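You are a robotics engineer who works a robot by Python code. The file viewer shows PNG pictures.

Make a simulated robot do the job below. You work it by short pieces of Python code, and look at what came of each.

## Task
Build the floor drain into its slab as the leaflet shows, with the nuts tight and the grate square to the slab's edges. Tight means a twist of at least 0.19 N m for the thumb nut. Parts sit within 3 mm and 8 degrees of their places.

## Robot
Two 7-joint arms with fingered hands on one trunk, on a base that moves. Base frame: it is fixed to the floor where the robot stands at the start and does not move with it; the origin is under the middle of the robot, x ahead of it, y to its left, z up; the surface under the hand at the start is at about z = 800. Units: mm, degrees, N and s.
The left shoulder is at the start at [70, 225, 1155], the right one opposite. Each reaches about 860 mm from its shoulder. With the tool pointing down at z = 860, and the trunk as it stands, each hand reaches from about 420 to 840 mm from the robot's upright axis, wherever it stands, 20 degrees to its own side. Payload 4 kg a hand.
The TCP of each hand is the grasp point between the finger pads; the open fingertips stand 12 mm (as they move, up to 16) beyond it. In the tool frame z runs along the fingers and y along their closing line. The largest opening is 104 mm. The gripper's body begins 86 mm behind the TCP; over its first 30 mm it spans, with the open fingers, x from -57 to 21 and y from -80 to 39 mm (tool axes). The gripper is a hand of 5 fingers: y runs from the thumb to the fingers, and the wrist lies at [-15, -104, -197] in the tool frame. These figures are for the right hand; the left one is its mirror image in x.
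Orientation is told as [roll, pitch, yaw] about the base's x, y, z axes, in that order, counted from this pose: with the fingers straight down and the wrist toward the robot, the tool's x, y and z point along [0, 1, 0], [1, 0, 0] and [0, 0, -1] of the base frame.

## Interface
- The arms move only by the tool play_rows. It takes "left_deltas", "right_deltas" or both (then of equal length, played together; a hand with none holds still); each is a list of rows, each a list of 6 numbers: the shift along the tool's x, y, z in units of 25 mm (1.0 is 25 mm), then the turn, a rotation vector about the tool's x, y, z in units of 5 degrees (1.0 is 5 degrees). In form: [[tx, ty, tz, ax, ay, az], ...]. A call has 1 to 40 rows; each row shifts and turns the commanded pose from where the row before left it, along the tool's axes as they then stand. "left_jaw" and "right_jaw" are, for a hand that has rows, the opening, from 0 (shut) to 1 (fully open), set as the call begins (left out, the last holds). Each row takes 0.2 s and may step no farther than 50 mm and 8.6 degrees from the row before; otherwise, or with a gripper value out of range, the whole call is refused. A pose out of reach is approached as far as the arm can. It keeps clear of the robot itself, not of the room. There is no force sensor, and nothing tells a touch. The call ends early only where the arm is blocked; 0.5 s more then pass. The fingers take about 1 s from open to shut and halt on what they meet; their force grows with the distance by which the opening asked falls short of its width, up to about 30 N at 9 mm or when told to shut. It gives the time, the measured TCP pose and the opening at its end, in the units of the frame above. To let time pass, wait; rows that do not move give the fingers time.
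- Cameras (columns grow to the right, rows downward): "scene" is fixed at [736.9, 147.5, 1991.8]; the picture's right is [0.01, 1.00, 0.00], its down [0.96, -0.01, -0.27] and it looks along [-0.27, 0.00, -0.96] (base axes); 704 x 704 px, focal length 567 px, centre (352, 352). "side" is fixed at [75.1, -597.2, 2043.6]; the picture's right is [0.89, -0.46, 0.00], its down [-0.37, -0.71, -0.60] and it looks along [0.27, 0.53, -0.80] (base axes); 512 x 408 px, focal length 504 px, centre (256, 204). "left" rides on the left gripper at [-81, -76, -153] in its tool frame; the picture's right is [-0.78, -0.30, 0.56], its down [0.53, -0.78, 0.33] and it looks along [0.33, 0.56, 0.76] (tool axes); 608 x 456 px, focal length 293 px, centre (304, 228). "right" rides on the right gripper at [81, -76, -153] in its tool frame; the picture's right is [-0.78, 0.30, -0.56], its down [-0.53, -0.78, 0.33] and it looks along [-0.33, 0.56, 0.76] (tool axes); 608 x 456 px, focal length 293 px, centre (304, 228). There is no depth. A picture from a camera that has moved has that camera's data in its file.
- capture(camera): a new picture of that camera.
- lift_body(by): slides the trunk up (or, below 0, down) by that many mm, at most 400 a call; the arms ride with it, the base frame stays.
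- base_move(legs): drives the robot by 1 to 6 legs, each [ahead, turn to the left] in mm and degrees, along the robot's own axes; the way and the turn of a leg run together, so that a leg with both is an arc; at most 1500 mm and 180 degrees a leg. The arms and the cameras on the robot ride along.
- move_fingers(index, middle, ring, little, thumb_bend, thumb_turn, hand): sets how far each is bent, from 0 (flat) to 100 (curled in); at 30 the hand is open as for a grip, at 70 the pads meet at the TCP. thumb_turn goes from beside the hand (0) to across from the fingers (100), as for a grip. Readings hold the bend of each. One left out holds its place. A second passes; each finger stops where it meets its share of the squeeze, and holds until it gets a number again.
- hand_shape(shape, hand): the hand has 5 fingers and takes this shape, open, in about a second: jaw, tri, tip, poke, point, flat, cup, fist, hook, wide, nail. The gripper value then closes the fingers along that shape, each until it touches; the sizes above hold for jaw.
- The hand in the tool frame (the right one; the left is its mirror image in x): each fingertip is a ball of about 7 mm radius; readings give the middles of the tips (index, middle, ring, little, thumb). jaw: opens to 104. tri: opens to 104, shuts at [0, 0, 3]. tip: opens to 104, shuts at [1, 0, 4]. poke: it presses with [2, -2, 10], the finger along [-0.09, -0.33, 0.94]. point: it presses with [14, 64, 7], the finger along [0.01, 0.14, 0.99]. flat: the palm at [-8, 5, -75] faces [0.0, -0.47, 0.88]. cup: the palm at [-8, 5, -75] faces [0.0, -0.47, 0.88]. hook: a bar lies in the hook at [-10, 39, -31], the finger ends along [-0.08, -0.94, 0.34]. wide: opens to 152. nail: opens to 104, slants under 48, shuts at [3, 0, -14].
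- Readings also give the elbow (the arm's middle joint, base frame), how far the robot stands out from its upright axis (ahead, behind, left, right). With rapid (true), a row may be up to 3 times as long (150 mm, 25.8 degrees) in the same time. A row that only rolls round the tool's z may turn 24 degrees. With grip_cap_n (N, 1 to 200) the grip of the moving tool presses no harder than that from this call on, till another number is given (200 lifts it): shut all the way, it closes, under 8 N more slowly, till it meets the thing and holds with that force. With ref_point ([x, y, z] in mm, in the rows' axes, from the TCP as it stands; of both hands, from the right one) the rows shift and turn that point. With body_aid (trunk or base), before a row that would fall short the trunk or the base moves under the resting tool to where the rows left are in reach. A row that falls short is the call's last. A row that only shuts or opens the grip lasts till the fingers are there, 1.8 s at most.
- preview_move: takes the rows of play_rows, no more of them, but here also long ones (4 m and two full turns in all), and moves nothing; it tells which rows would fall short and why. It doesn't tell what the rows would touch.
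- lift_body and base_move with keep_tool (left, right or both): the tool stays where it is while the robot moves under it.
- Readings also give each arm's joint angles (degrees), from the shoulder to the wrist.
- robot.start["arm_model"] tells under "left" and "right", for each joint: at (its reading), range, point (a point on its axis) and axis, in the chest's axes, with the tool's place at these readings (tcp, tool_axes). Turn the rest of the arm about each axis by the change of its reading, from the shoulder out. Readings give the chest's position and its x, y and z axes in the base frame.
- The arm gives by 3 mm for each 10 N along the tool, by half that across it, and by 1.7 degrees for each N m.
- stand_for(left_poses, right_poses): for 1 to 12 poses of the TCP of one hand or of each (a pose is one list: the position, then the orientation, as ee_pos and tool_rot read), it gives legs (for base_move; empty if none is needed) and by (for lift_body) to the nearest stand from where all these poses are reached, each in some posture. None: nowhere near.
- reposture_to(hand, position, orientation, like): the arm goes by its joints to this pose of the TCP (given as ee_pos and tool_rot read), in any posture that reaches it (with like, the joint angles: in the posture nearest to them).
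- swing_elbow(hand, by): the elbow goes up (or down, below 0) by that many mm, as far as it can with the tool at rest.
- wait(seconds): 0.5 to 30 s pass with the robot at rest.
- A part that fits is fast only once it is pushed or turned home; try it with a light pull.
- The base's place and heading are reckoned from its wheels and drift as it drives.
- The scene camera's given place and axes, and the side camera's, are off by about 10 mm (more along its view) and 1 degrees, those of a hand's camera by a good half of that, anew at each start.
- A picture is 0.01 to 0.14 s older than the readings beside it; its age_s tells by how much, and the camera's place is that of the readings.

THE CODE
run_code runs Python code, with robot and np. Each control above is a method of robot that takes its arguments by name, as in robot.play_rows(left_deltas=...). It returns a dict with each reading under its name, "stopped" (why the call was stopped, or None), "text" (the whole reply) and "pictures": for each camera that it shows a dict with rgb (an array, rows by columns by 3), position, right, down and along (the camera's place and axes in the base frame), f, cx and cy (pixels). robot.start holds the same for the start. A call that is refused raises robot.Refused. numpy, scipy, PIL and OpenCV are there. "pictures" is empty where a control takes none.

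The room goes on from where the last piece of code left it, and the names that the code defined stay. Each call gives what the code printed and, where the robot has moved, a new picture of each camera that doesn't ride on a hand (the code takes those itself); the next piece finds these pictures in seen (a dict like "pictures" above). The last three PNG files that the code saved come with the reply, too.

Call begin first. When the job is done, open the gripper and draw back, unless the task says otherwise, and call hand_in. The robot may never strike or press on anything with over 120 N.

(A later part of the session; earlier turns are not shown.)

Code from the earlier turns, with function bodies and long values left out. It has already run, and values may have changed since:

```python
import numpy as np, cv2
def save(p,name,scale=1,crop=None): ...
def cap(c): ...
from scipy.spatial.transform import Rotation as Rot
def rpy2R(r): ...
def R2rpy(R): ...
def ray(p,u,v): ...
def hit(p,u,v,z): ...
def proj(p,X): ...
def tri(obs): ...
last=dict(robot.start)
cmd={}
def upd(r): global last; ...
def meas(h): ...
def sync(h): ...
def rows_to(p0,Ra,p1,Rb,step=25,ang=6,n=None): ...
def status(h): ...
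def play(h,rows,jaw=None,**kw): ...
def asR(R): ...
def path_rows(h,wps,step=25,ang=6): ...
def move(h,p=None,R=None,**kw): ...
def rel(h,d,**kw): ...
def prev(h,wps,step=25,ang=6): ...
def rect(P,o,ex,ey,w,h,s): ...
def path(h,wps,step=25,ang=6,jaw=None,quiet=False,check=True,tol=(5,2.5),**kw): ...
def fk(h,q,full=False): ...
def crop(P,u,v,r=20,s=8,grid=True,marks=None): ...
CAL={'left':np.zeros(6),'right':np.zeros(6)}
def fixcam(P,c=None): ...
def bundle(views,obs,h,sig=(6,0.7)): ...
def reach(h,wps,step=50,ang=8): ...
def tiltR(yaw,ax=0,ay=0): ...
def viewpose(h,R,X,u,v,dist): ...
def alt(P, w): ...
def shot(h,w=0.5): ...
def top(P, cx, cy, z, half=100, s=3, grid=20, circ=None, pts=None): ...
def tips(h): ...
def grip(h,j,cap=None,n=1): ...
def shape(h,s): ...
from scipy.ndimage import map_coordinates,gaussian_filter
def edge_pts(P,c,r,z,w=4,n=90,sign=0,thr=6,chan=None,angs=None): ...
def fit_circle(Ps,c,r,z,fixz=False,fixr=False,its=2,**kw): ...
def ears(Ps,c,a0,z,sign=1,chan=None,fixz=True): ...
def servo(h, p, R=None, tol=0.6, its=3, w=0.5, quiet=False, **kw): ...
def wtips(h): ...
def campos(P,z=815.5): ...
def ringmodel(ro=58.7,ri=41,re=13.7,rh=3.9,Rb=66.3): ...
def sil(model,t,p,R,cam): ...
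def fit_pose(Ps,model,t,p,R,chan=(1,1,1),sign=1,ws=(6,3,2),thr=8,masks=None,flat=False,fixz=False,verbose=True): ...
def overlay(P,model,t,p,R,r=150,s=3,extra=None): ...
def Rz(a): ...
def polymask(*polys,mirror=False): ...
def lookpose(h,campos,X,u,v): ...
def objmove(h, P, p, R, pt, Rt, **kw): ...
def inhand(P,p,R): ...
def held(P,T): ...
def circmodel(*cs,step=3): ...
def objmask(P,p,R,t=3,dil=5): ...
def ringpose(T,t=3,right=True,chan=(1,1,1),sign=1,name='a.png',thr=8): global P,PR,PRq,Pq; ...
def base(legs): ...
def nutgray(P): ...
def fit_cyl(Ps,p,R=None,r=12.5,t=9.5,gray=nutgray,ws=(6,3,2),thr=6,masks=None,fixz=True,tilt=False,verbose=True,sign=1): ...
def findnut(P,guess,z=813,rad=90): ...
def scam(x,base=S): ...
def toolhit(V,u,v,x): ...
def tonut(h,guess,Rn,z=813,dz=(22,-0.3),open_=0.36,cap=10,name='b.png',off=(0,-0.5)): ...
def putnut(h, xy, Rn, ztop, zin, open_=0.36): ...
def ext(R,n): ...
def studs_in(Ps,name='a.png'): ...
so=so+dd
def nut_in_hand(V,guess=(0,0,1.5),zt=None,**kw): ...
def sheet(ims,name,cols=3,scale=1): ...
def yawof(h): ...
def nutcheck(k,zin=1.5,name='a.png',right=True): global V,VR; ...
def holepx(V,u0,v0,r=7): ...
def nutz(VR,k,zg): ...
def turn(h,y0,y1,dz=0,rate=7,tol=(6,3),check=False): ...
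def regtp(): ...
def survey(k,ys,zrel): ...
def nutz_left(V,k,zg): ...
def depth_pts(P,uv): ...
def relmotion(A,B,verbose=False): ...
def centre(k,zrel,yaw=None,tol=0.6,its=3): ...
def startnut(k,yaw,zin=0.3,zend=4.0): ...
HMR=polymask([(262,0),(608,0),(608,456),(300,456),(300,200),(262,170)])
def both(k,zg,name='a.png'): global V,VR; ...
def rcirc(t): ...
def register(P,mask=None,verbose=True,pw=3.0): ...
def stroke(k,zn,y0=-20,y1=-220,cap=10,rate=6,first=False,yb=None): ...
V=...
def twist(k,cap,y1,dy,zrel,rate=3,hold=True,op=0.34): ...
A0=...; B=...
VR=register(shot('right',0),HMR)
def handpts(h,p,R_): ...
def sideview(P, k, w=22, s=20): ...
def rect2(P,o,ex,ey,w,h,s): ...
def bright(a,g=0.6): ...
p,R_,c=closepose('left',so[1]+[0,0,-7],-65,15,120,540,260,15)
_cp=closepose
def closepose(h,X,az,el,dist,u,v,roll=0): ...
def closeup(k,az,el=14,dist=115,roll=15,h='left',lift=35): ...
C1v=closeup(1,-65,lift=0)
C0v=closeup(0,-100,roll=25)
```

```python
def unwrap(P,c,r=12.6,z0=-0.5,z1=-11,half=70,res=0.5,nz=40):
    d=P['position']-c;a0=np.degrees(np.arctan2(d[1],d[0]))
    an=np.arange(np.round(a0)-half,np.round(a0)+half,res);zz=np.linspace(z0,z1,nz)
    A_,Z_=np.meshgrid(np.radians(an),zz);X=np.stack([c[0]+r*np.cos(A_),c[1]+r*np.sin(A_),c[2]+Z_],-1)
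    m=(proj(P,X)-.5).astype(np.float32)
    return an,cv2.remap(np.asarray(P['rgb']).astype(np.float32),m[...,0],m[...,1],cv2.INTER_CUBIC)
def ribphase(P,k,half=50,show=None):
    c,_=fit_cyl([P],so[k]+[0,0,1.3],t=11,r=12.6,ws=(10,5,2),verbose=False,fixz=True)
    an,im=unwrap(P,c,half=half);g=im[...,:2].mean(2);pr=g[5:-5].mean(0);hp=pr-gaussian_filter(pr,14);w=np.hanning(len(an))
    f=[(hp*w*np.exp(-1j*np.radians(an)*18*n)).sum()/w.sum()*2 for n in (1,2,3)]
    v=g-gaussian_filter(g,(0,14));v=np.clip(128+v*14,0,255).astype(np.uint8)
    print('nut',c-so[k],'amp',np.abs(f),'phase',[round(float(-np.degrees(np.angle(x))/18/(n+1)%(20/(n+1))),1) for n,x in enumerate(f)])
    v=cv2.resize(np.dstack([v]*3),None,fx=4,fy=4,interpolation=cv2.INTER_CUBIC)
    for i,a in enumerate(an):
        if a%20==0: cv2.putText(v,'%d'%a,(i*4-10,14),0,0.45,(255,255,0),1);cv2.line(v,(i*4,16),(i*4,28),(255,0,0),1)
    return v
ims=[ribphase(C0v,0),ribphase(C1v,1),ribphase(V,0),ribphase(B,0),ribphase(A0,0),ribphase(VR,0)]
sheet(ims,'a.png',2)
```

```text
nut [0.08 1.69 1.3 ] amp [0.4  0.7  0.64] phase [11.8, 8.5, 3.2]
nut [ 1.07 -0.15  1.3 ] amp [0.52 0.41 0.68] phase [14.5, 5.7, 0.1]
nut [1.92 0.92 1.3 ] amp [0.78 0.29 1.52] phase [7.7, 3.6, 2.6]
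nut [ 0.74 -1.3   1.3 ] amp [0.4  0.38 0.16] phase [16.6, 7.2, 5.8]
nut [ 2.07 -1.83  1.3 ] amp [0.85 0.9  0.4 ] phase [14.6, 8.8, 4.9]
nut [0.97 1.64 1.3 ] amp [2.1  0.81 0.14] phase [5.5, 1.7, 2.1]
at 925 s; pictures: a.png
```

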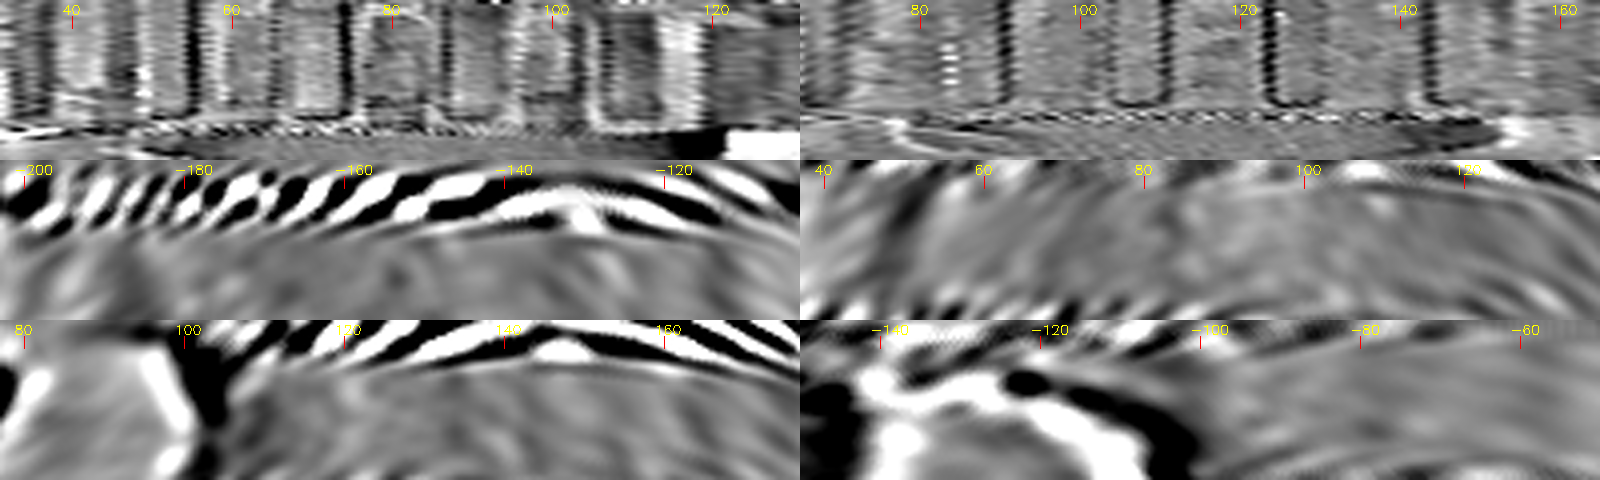

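```python
import inspect
status('left');status('right')
print(cmd['left'][0],R2rpy(cmd['left'][1]),cmd['right'][0],R2rpy(cmd['right'][1]))
rel('right',[0,-110,50])
rel('left',[0,0,100])
print(reach('left',[(np.array([430,170,1060.]),tiltR(-90))]))
```

```text
left t=925.3 pos [420.1 173.4 966.1] rot [83.3, 4.3, -178.0] err [-2.44  2.15 -1.01] [0.1  0.09 0.05] w 96.1 stop None
right t=925.3 pos [528.7  12.6 914.7] rot [3.5, -18.5, 69.2] err [-1.67 -0.25  0.58] [ 0.17 -0.11  0.27] w 0.0 stop None
[422.54 171.25 967.11] [  83.41    4.39 -178.04] [530.37  12.85 914.12] [  3.54 -18.3   68.92]
right t=926.8 pos [527.3 -97.  966.3] rot [3.5, -18.6, 69.2] err [-3.07  0.15  2.18] [ 0.27 -0.15  0.27] w 0.0 stop None
left t=927.9 pos [ 420.7  173.1 1067.6] rot [83.1, 4.3, -178.1] err [-1.84  1.85  0.49] [ 0.3   0.1  -0.03] w 96.1 stop None
(True, 'every row is in reach\nleft fingertips at the last pose, as now bent (base frame): [[424.0, 177.0, 1117.0], [440.0, 179.0, 1116.0], [455.0, 182.0, 1122.0], [467.0, 182.0, 1126.0], [410.0, 154.0, 1078.0]]')
at 928 s; pictures: scene, side
```

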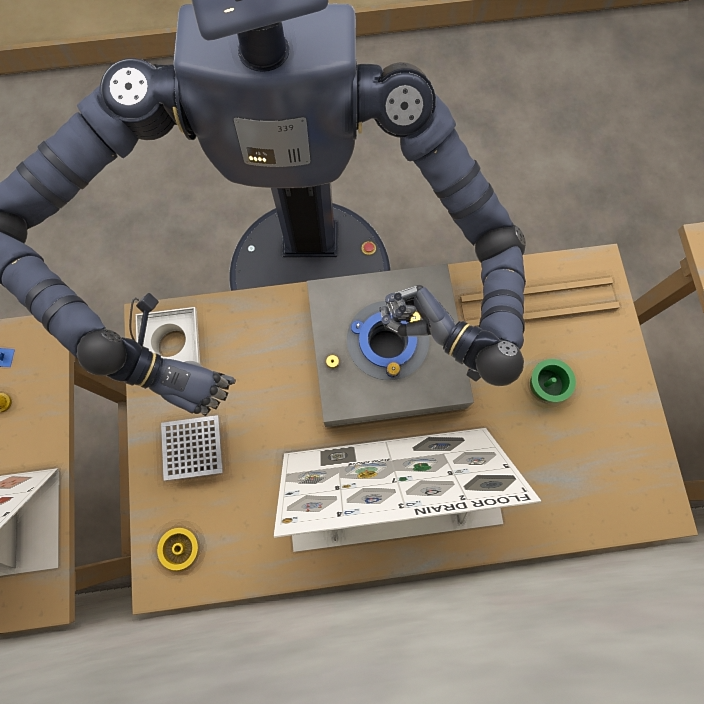

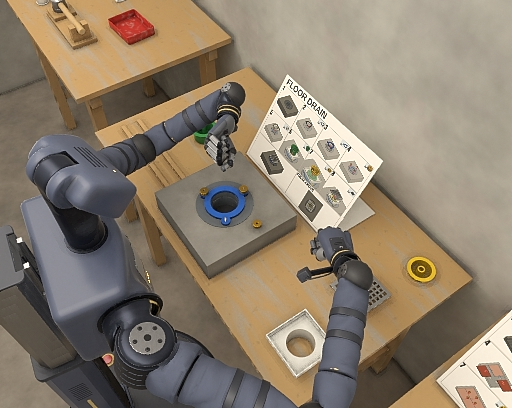

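```python
print(last['left_elbow'] if 'left_elbow' in last else [k for k in last])
move('left',np.array([430,150,1040.]),tiltR(-90))
shape('left','tri');grip('left',0.36,n=2);tips('left')
print(last['left_elbow'], last['left_joints'] if 'left_joints' in last else [k for k in last])
```

```text
[244.1, 426.0, 969.1]
left t=932.4 pos [ 429.5  152.2 1038.4] rot [-0.1, 0.0, -89.9] err [-0.5  2.2 -1.6] [-0.   0.1  0.1] w 96.1 stop None
tri w 38.1 bend [55.0, 56.0, 95.0, 96.0, 55.0, 100.0]
[[-8.5, 26.3, 3.9], [9.2, 25.3, 3.7], [25.6, -7.3, -55.9], [35.6, -8.1, -62.2], [0.1, -27.1, 3.5]]
[271.4, 462.9, 1084.3] ['stopped', 'text', 'time_s', 'left_ee_pos', 'left_tool_rot', 'left_grip_width', 'left_shape', 'left_bend', 'left_fingertips', 'left_joint angles', 'left_elbow', 'right_ee_pos', 'right_tool_rot', 'right_grip_width', 'right_shape', 'right_bend', 'right_fingertips', 'right_joint angles', 'right_elbow', "left joints allow a turn about the tool's z of", 'trunk travel left (down, up)', 'robot x, y, heading', 'stands out', 'chest position', 'chest axes', 'pictures']
at 935 s; pictures: scene, side
```

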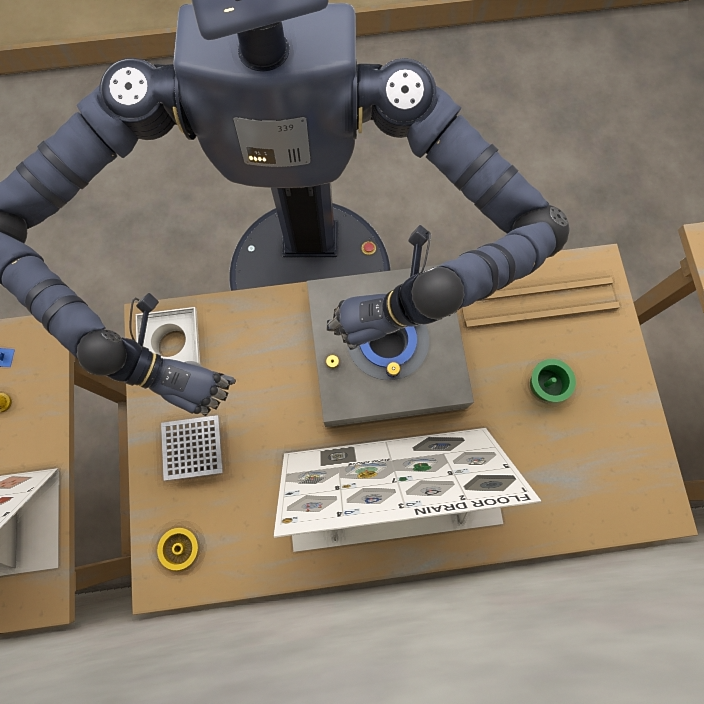

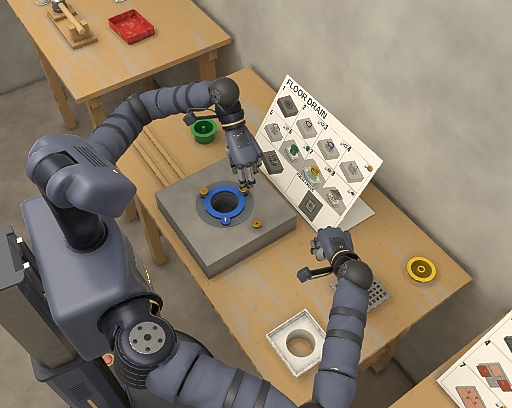

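```python
for y in (-30,-45,-60): print(y,reach('left',[(np.array([454,97,940.]),tiltR(y)),(np.array([454,97,888.]),None),(np.array([454,97,930.]),None),(so[2]+[0,0,30],tiltR(-30)),(so[2]+[0,0,0],None)])[0])
move('left',np.array([454,97,945.]),tiltR(-45))
V1,V2,V3=tonut('left',(454,97),tiltR(-45),z=887.5,dz=(22,0.3),off=(0,0.3))
```

```text
-30 True
-45 True
-60 True
left t=937.3 pos [453.3  96.9 945.5] rot [0.1, -0.1, -44.7] err [-0.7 -0.1  0.5] [ 0.   -0.14  0.3 ] w 38.1 stop None
cyl [454.6   97.21 887.5 ] axis [-0. -0.] n [72] med 0.18 bias 0.72
cyl [453.59  97.63 887.5 ] axis [-0.  0.] n [72] med 0.16 bias 0.81
cyl [453.81  98.27 887.5 ] axis [-0.  0.] n [72] med 0.13 bias 0.88
in hand [0.73 0.98 0.11] [452.6   98.43 887.6 ]
tri w 13.8 bend [65.0, 65.0, 99.0, 100.0, 62.0, 100.0]
[[-8.1, 12.4, 5.3], [8.4, 14.3, 3.7], [25.0, -6.4, -61.1], [36.4, -7.7, -67.0], [0.3, -19.4, 2.9]]
left t=946.1 pos [452.2  97.9 906.9] rot [0.1, -0.1, -44.8] err [-1.13  1.48 -1.79] [ 0.   -0.14  0.2 ] w 13.3 stop None
tri w 13.3 bend [65.0, 65.0, 100.0, 100.0, 62.0, 100.0]
[[-8.1, 12.4, 5.3], [8.4, 14.3, 3.7], [25.5, -5.2, -65.1], [36.8, -6.0, -70.2], [0.3, -19.4, 2.9]]
at 947 s; pictures: scene, side, b.png
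```

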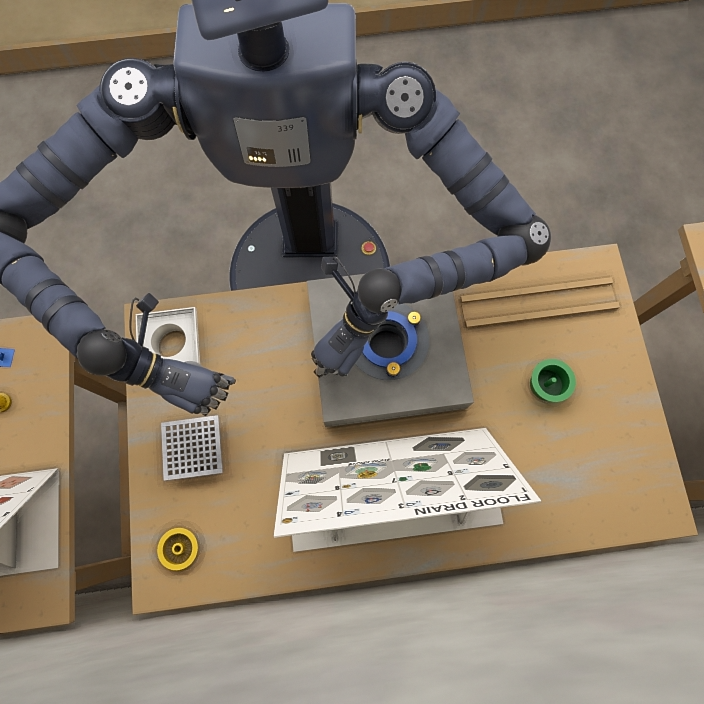

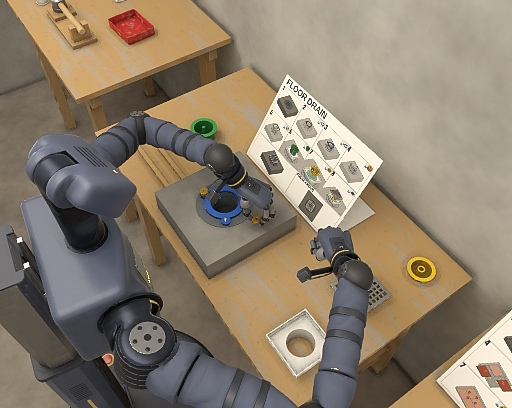

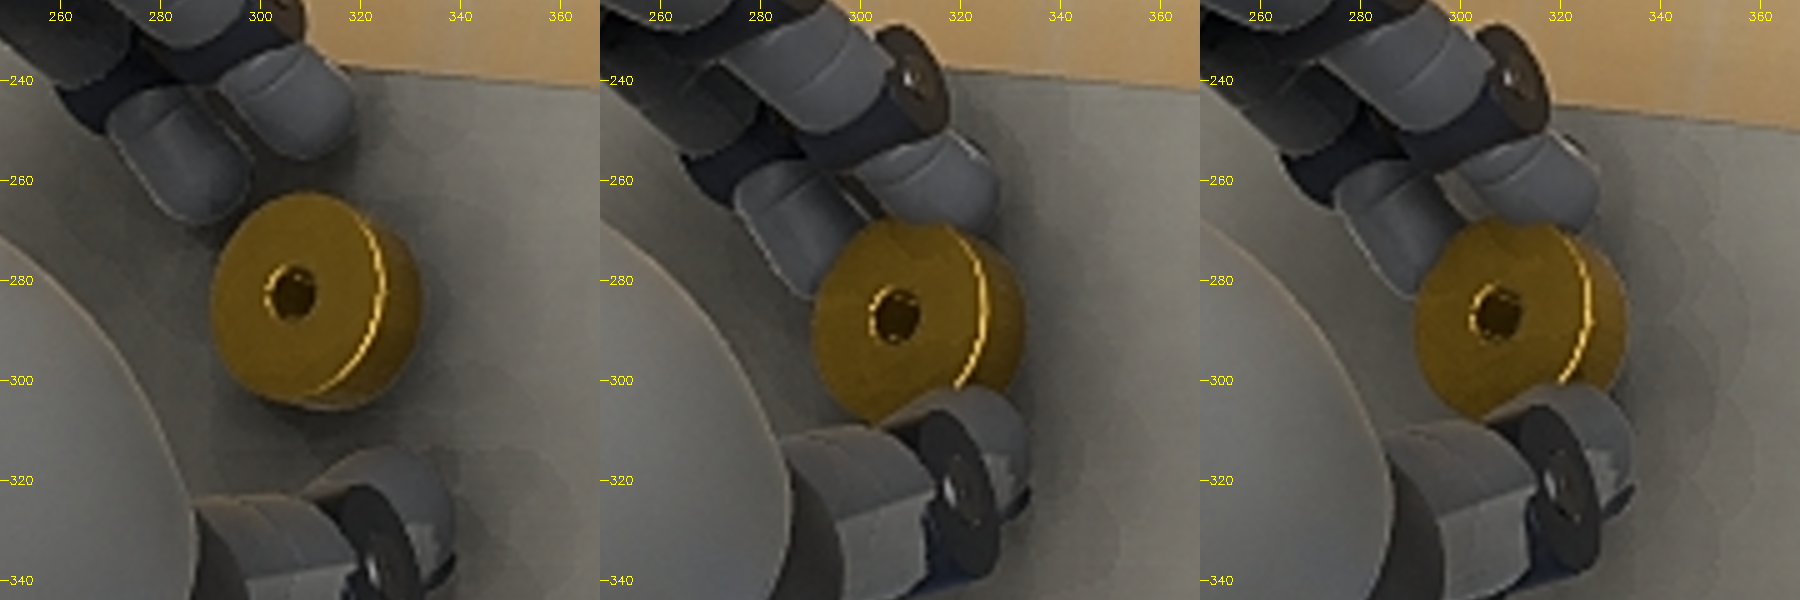

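```python
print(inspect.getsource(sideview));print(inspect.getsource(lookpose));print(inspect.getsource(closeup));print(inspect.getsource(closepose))
V,c=startnut(2,-20)
sheet([crop(V,315,285,50,8,marks=proj(V,np.array([so[2],so[2]+[0,0,-12.5],c])))],'a.png',1)
```

```text
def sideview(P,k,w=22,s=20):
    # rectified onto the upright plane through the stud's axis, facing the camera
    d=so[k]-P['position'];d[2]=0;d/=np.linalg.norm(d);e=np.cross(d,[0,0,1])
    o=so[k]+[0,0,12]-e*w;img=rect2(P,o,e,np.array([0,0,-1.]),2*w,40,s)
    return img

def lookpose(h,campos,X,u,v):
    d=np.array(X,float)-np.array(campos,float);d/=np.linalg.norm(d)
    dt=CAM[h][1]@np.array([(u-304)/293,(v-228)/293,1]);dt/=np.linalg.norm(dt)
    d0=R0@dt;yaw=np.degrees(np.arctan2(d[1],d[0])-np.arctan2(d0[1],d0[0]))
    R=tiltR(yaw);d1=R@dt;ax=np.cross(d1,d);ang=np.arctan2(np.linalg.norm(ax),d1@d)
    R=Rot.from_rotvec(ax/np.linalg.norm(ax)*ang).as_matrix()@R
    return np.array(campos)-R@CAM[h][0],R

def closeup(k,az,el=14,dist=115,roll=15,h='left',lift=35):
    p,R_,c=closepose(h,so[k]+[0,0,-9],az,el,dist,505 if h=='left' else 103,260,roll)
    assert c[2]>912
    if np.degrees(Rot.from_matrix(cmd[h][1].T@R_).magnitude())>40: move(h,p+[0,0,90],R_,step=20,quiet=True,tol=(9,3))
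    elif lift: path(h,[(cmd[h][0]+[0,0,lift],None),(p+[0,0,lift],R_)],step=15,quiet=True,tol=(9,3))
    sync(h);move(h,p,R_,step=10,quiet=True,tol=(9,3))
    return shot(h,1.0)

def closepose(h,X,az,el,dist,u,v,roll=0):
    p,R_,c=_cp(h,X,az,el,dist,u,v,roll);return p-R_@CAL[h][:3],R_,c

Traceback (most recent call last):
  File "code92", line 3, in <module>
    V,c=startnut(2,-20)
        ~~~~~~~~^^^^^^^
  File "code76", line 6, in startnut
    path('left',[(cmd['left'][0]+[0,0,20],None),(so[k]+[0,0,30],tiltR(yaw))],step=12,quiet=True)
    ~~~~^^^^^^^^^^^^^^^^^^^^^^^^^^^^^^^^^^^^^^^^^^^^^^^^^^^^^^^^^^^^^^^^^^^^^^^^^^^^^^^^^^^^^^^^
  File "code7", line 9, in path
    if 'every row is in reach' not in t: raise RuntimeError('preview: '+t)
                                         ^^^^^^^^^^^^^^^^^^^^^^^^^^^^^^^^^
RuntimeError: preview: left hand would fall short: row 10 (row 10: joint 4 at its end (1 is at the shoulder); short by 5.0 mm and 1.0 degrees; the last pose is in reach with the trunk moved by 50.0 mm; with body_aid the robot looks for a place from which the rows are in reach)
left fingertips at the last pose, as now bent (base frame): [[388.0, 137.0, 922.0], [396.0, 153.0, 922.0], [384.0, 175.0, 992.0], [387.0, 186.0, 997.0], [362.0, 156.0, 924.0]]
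at 947 s; pictures: scene, side
```

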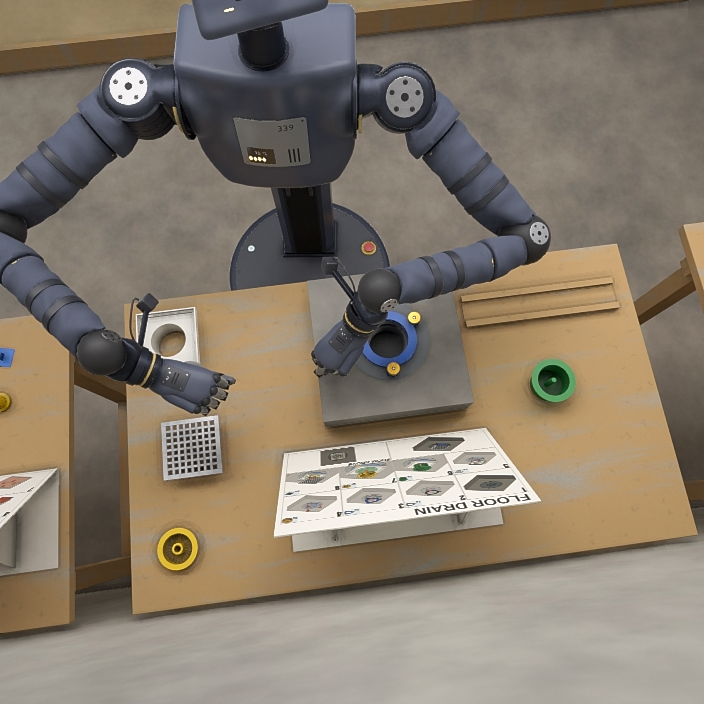

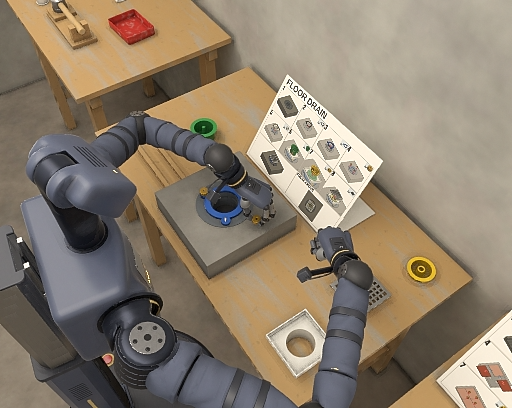

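```python
V,c=startnut(2,-40)
sheet([crop(V,315,285,50,8,marks=proj(V,np.array([so[2],so[2]+[0,0,-12.5],c])))],'a.png',1)
for cp in ([350,-130,1020],[380,-120,1010],[330,-110,1020]):
    p,R=lookpose('right',cp,so[2],170,230);print(cp,p,R2rpy(R),reach('right',[(p,R)])[0])
print(cmd['right'][0],R2rpy(cmd['right'][1]))
```

```text
cyl [378.43 149.12 927.55] axis [0.31 0.19] n [37] med 0.11 bias 1.12
nut [-1.92  1.22 30.55] hole [-1.98  1.03 30.55]
cyl [379.66 148.65 914.25] axis [0.35 0.18] n [36] med 0.11 bias 1.12
nut [-0.68  0.75 17.25] hole [-0.84  0.75 17.25]
cyl [380.71 148.17 911.88] axis [0.36 0.2 ] n [37] med 0.12 bias 1.13
final [ 0.25  0.33 14.88]
[350, -130, 1020] [450.9   18.48 960.68] [  2.38 -44.09  80.35] True
[380, -120, 1010] [464.39  39.34 953.12] [  2.46 -44.97  86.45] True
[330, -110, 1020] [442.73  28.09 957.  ] [  2.27 -42.76  75.61] True
[530.37 -97.15 964.12] [  3.54 -18.3   68.92]
at 952 s; pictures: scene, side, a.png
```

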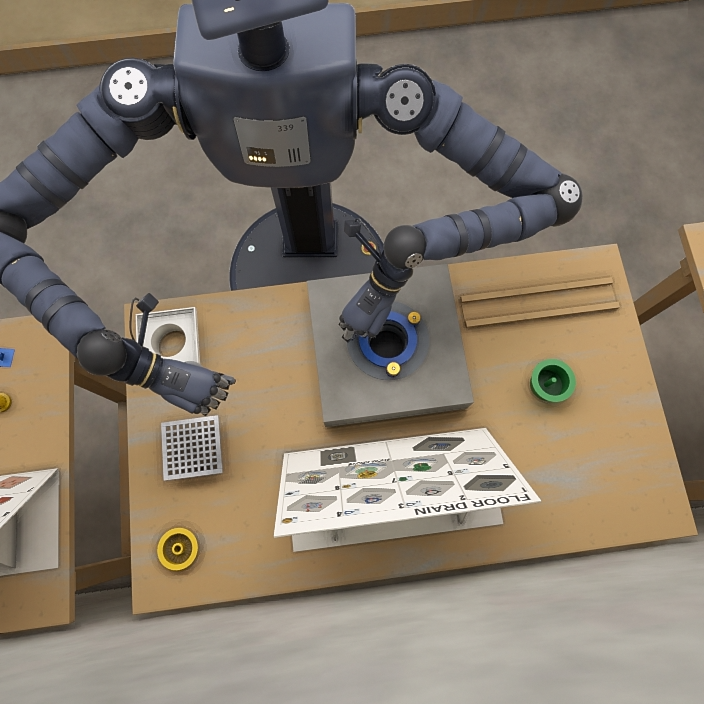

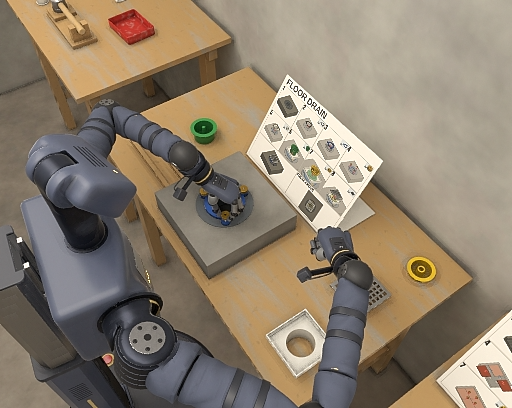

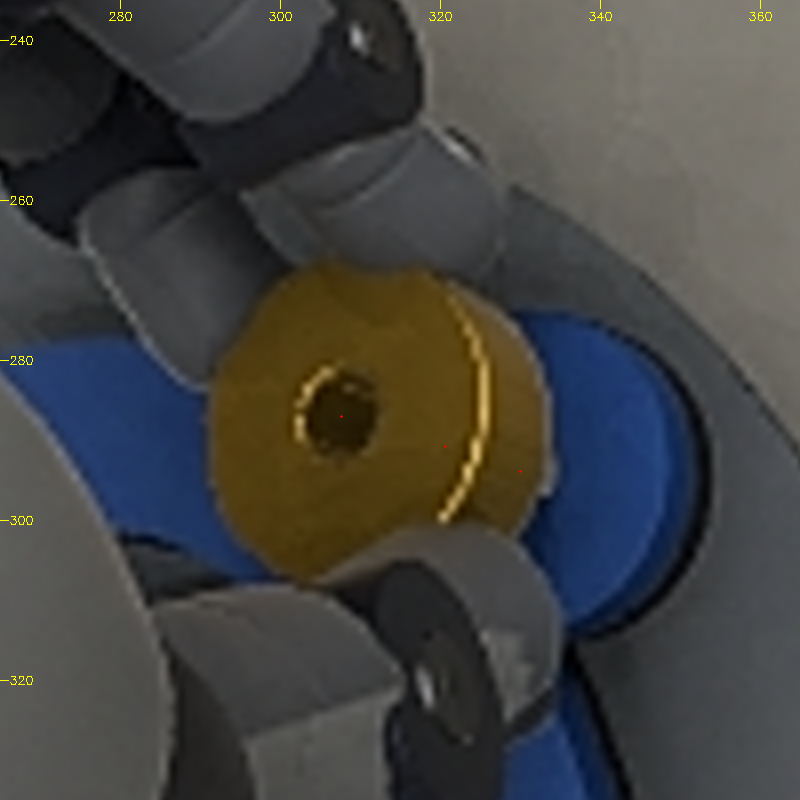

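```python
move('right',np.array([438.,-62,918]),None)
h=both(2,15)
VR0=VR
save(VR['rgb'],'b.png') if 'save' in globals() else None
```

```text
right t=953.8 pos [436.2 -61.3 918.8] rot [3.3, -18.5, 69.2] err [-1.8  0.7  0.8] [ 0.11 -0.29  0.2 ] w 0.0 stop None
nut top [ 0.99  0.51 13.86] [array([0.1, 0. ]), array([ 0.1, -0. ])] in hand [ 1.71 -1.05  1.27]
at 954 s; pictures: scene, side, a.png, b.png
```

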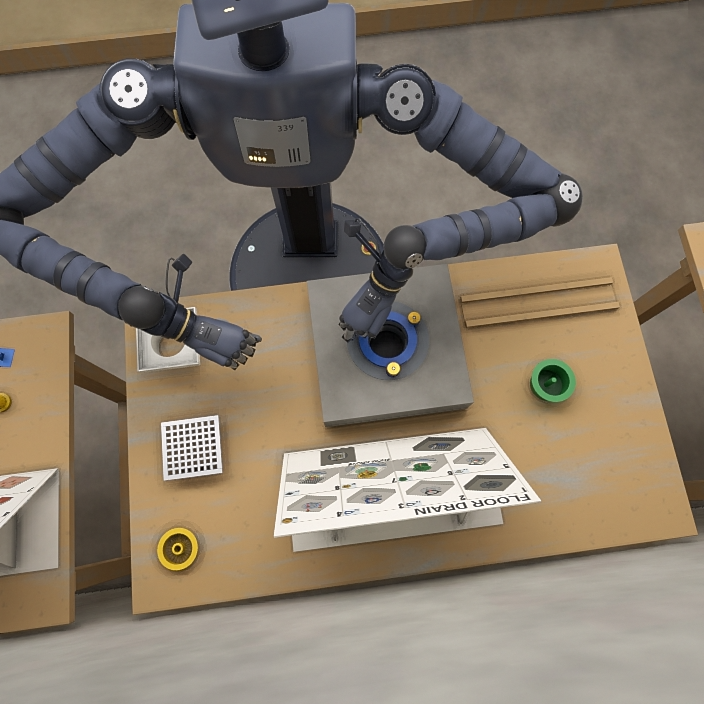

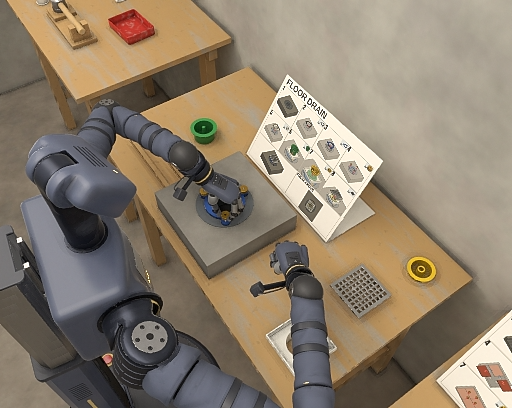

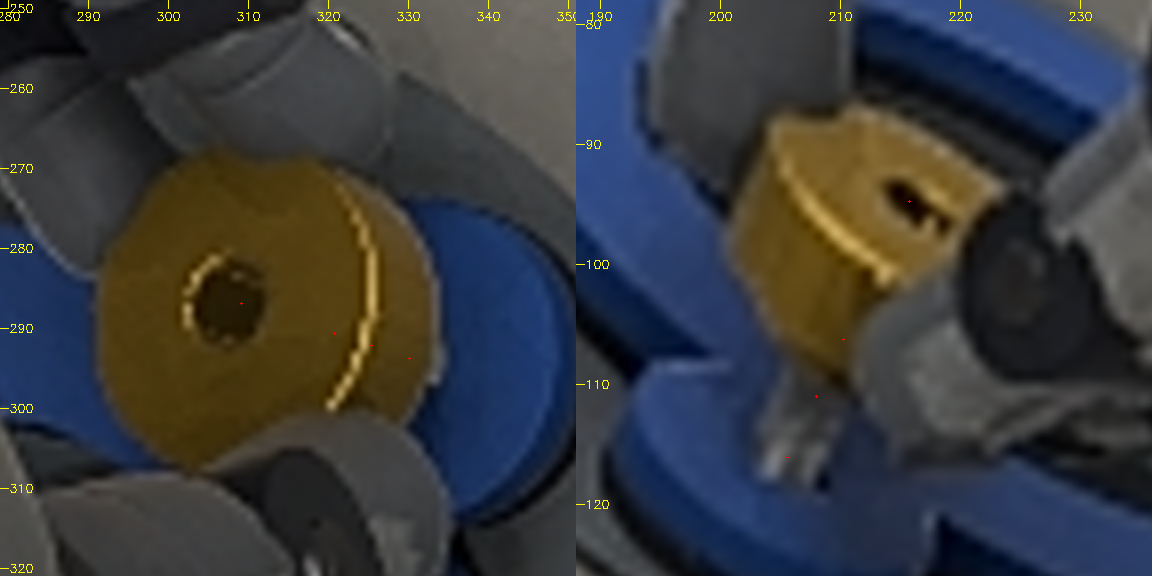

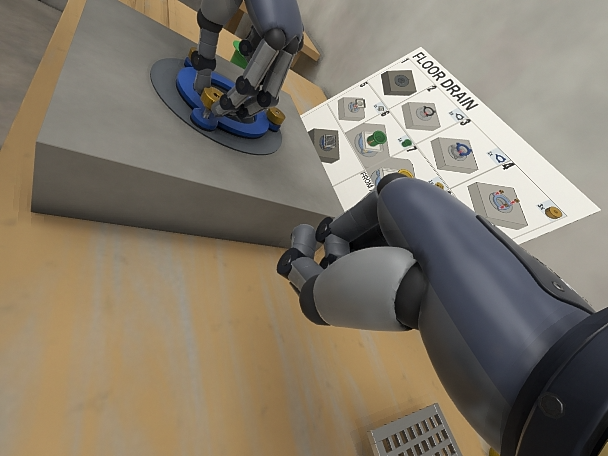

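```python
rel('left',[-0.8,-0.4,0],quiet=True,check=False)
h=both(2,13.8)
rel('left',[-(h-so[2])[0]*0.7,-(h-so[2])[1]*0.7,-4],step=1.5,quiet=True,check=False)
h=both(2,10,'b.png');tips('left')
```

```text
nut top [ 1.8  -0.37 12.31] [array([-1.2, -0.4]), array([-0.8,  0.1])] in hand [2.93 0.14 2.41]
nut top [0.98 0.5  8.61] [array([-1.2, -0.4]), array([-0.8,  0.1])] in hand [3.36 0.37 2.97]
tri w 13.4 bend [65.0, 65.0, 100.0, 100.0, 62.0, 100.0]
[[-8.8, 11.5, 4.8], [8.1, 14.2, 3.6], [25.5, -5.2, -65.1], [36.8, -6.0, -70.2], [-1.3, -19.1, 2.6]]
at 957 s; pictures: scene, side, a.png, b.png
```

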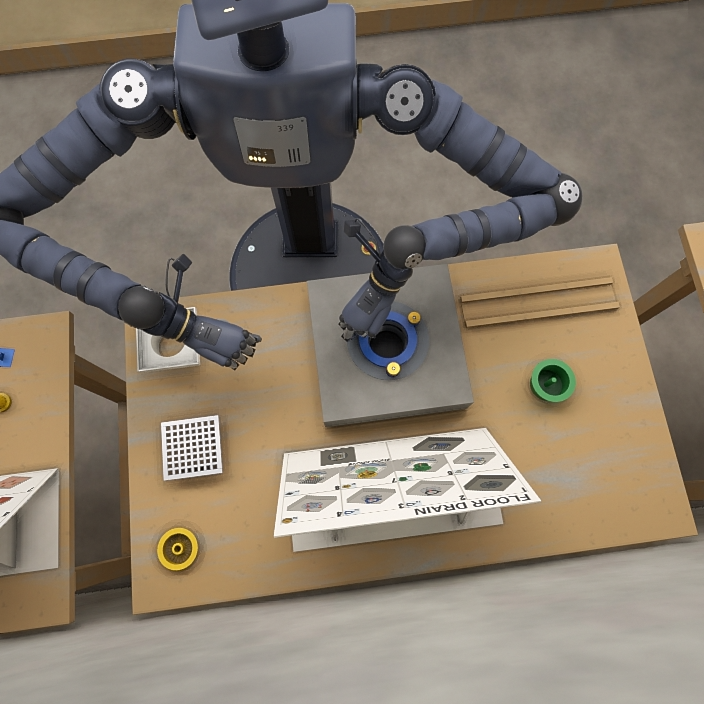

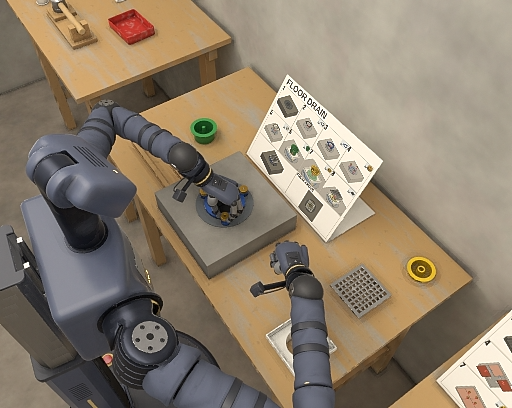

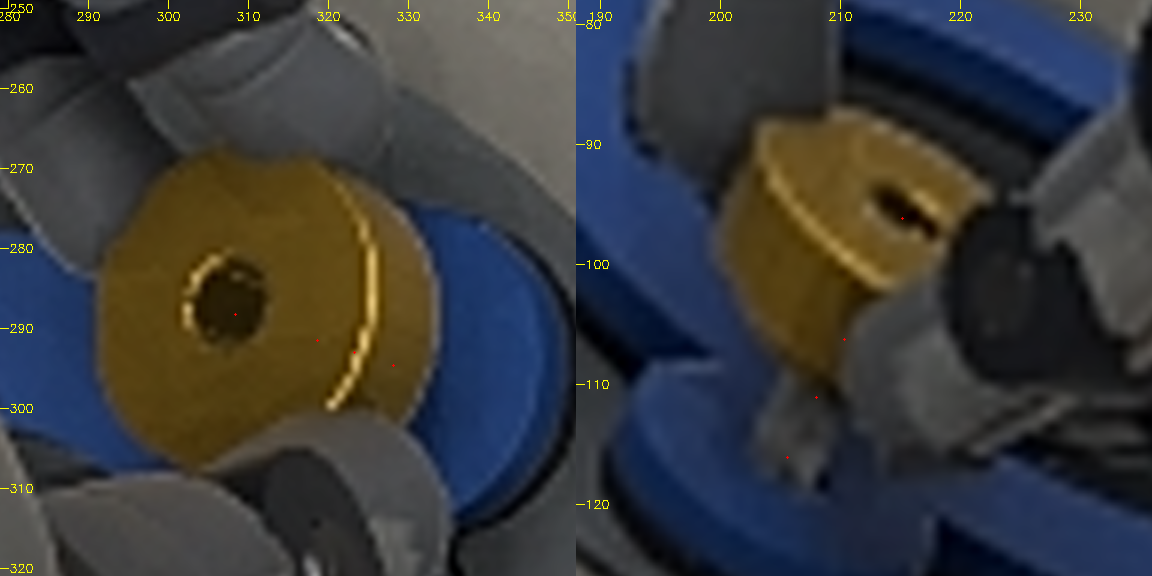

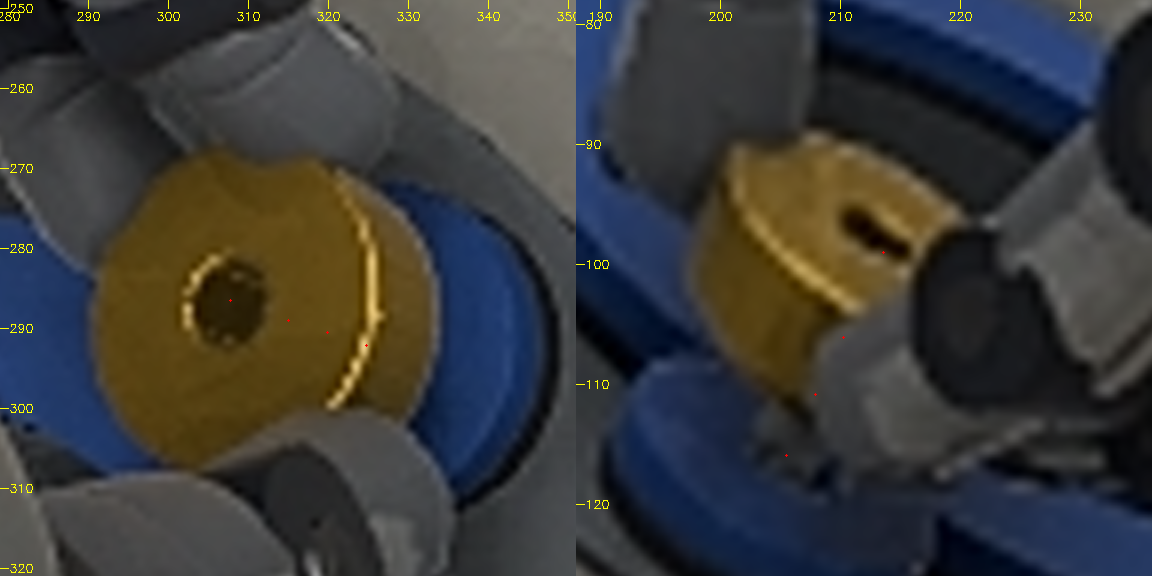

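```python
rel('left',[0,0,-5.5],step=1.5,quiet=True,check=False)
V=regtp();VR=register(shot('right',0),HMR,verbose=False)
print(V['tp']-so[2],nutz_left(V,2,5),nutz(VR,2,5));tips('left')
ax=np.array([so[2]+[0,0,z] for z in (-12.5,-6,0,5)])
sheet([crop(V,315,285,36,8,marks=proj(V,ax)),crop(VR,*proj(VR,so[2]+[0,0,5]),24,12,marks=proj(VR,ax))],'a.png',2)
```

```text
[-0.63 -2.07  5.81] (np.float64(4.53), 0.76) (np.float64(4.12), np.float64(2.54))
tri w 14.3 bend [66.0, 65.0, 100.0, 100.0, 62.0, 100.0]
[[-8.9, 10.9, 4.1], [9.6, 13.9, 4.5], [25.5, -5.2, -65.1], [36.8, -6.0, -70.2], [-1.3, -19.1, 2.6]]
at 958 s; pictures: scene, side, a.png
```

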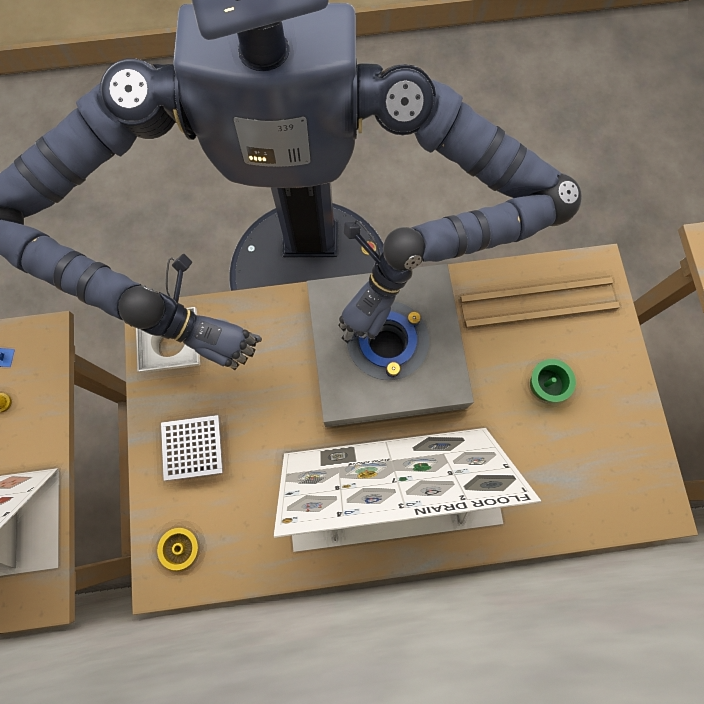

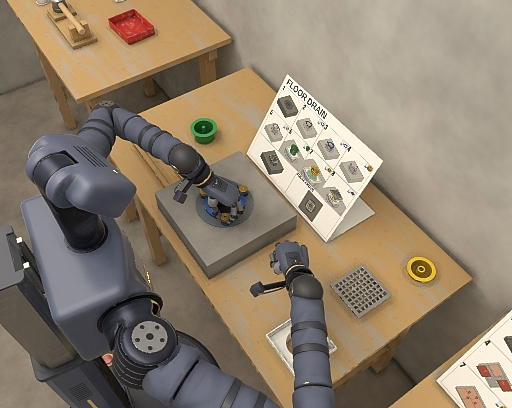

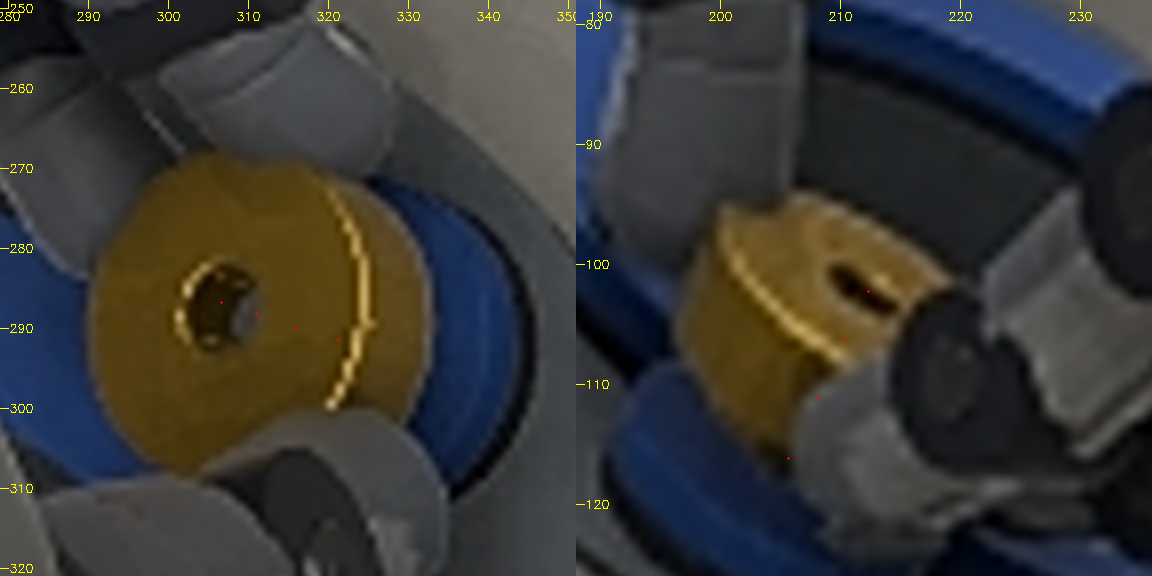

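```python
rel('left',[0.4,1.4,-1.0],quiet=True,check=False)
print(reach('left',[(cmd['left'][0],tiltR(y)) for y in range(-60,-251,-10)])[0])
zs,V,VR,A=stroke(2,5,y0=-40,y1=-240,first=True)
ims=[crop(V,315,285,36,8),crop(VR,*proj(VR,so[2]+[0,0,5]),24,12,marks=proj(VR,ax))]
zs,V,VR,A=stroke(2,4.5,y0=-40,y1=-240)
ims+=[crop(V,315,285,36,8),crop(VR,*proj(VR,so[2]+[0,0,5]),24,12,marks=proj(VR,ax))]
sheet(ims,'a.png',2)
```

```text
True
R 17.2 17.0 end [1.64 1.77 4.92] held-free [ 0.15  1.2  -0.71  0.11  0.21  0.02] z 4.43 side 5.44 t 974.5
R 16.6 16.6 end [-0.17  0.31  3.53] held-free [-1.27 -0.83  0.41 -0.03 -0.26  0.15] z 3.73 side 5.2 t 994.2
at 994 s; pictures: scene, side, a.png
```

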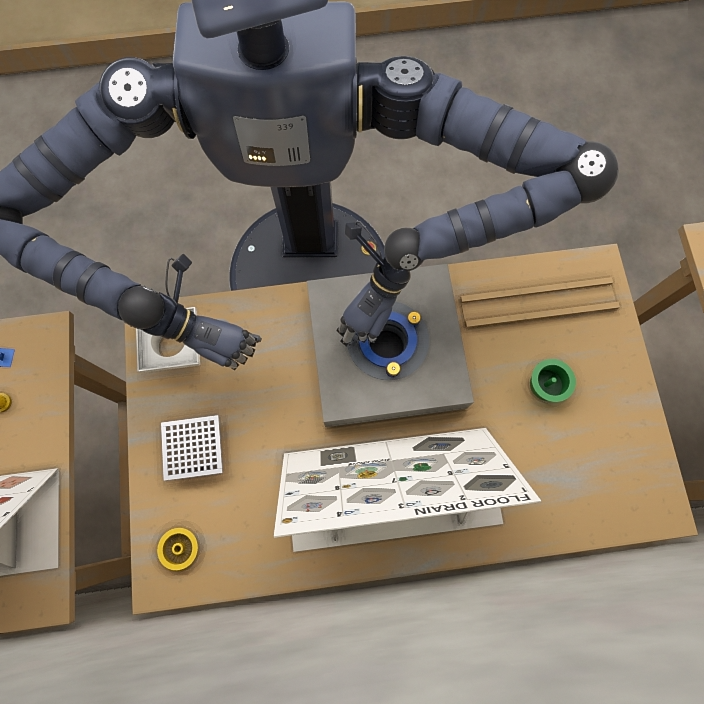

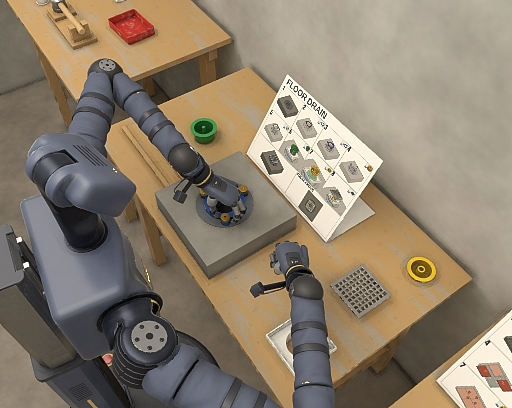

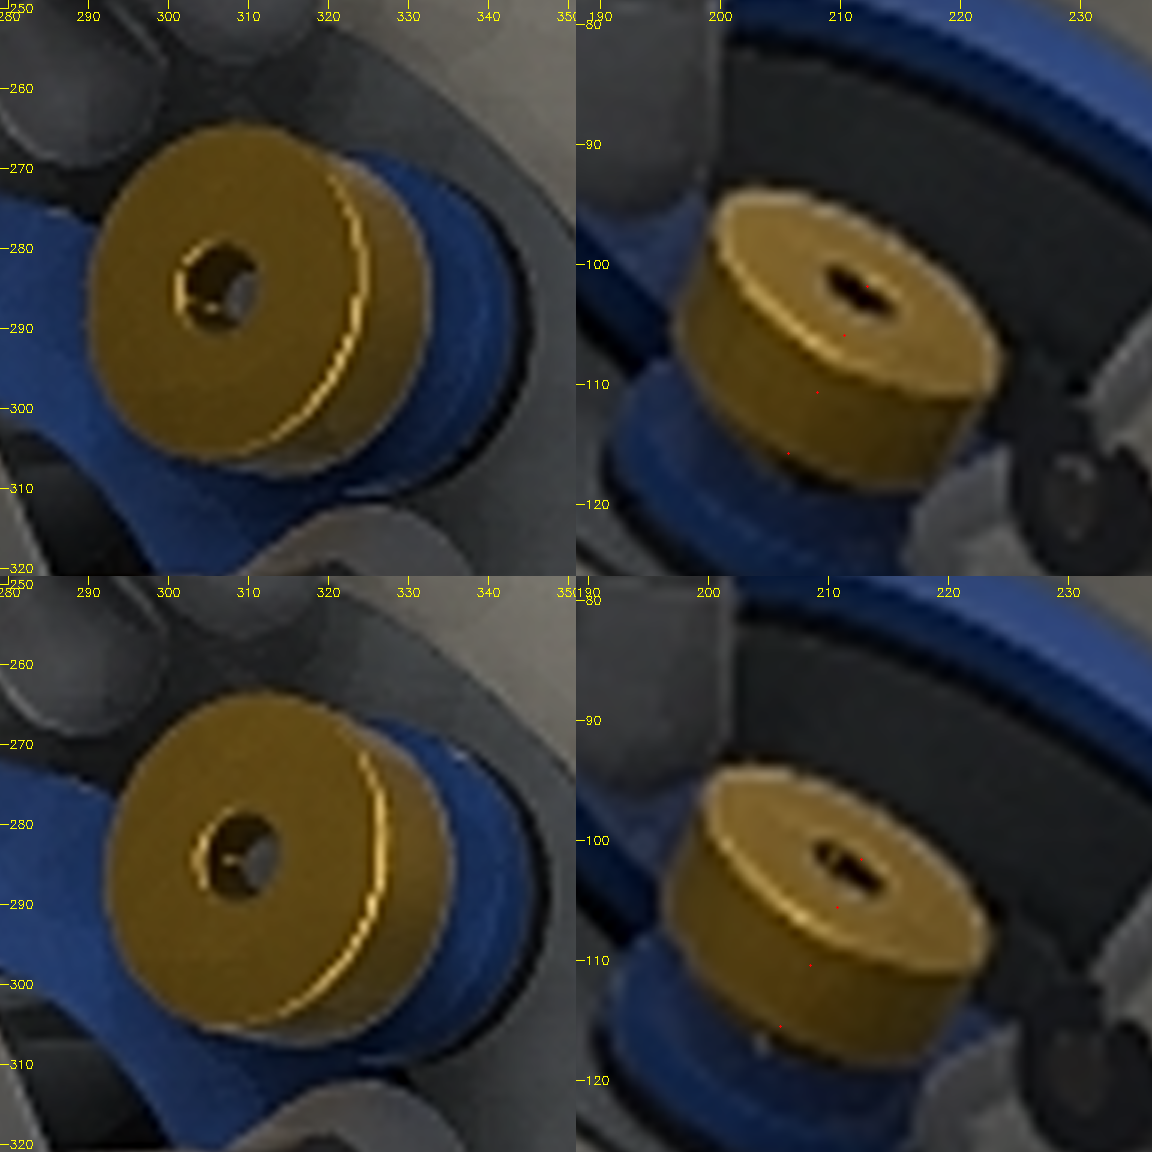

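```python
ims=[]
for i,zn in enumerate((4.0,3.5,3.0,2.5)):
    zs,V,VR,A=stroke(2,zn,y0=-40,y1=-240)
    ims+=[crop(V,315,285,30,7),crop(VR,*proj(VR,so[2]+[0,0,5]),21,10,marks=proj(VR,ax))]
sheet(ims,'a.png',4)
```

```text
R 17.1 17.7 end [ 0.22 -0.09  3.07] held-free [-2.25 -0.19  0.2   0.12 -0.05 -0.31] z 2.89 side 4.3 t 1014.8
R 18.0 17.2 end [0.97 0.06 3.12] held-free [-0.76  0.04  0.32  0.04  0.04 -0.05] z 2.18 side 6.6 t 1032.5
R 17.0 16.8 end [-0.09  1.02  1.05] held-free [-2.59 -1.37  0.12 -0.18  0.58 -0.02] z 1.91 side 2.88 t 1052.6
R 17.4 17.3 end [0.53 0.06 0.83] held-free [-1.61 -0.94 -0.26  0.01  0.06 -0.23] z 1.64 side 4.86 t 1073.0
at 1073 s; pictures: scene, side, a.png
```

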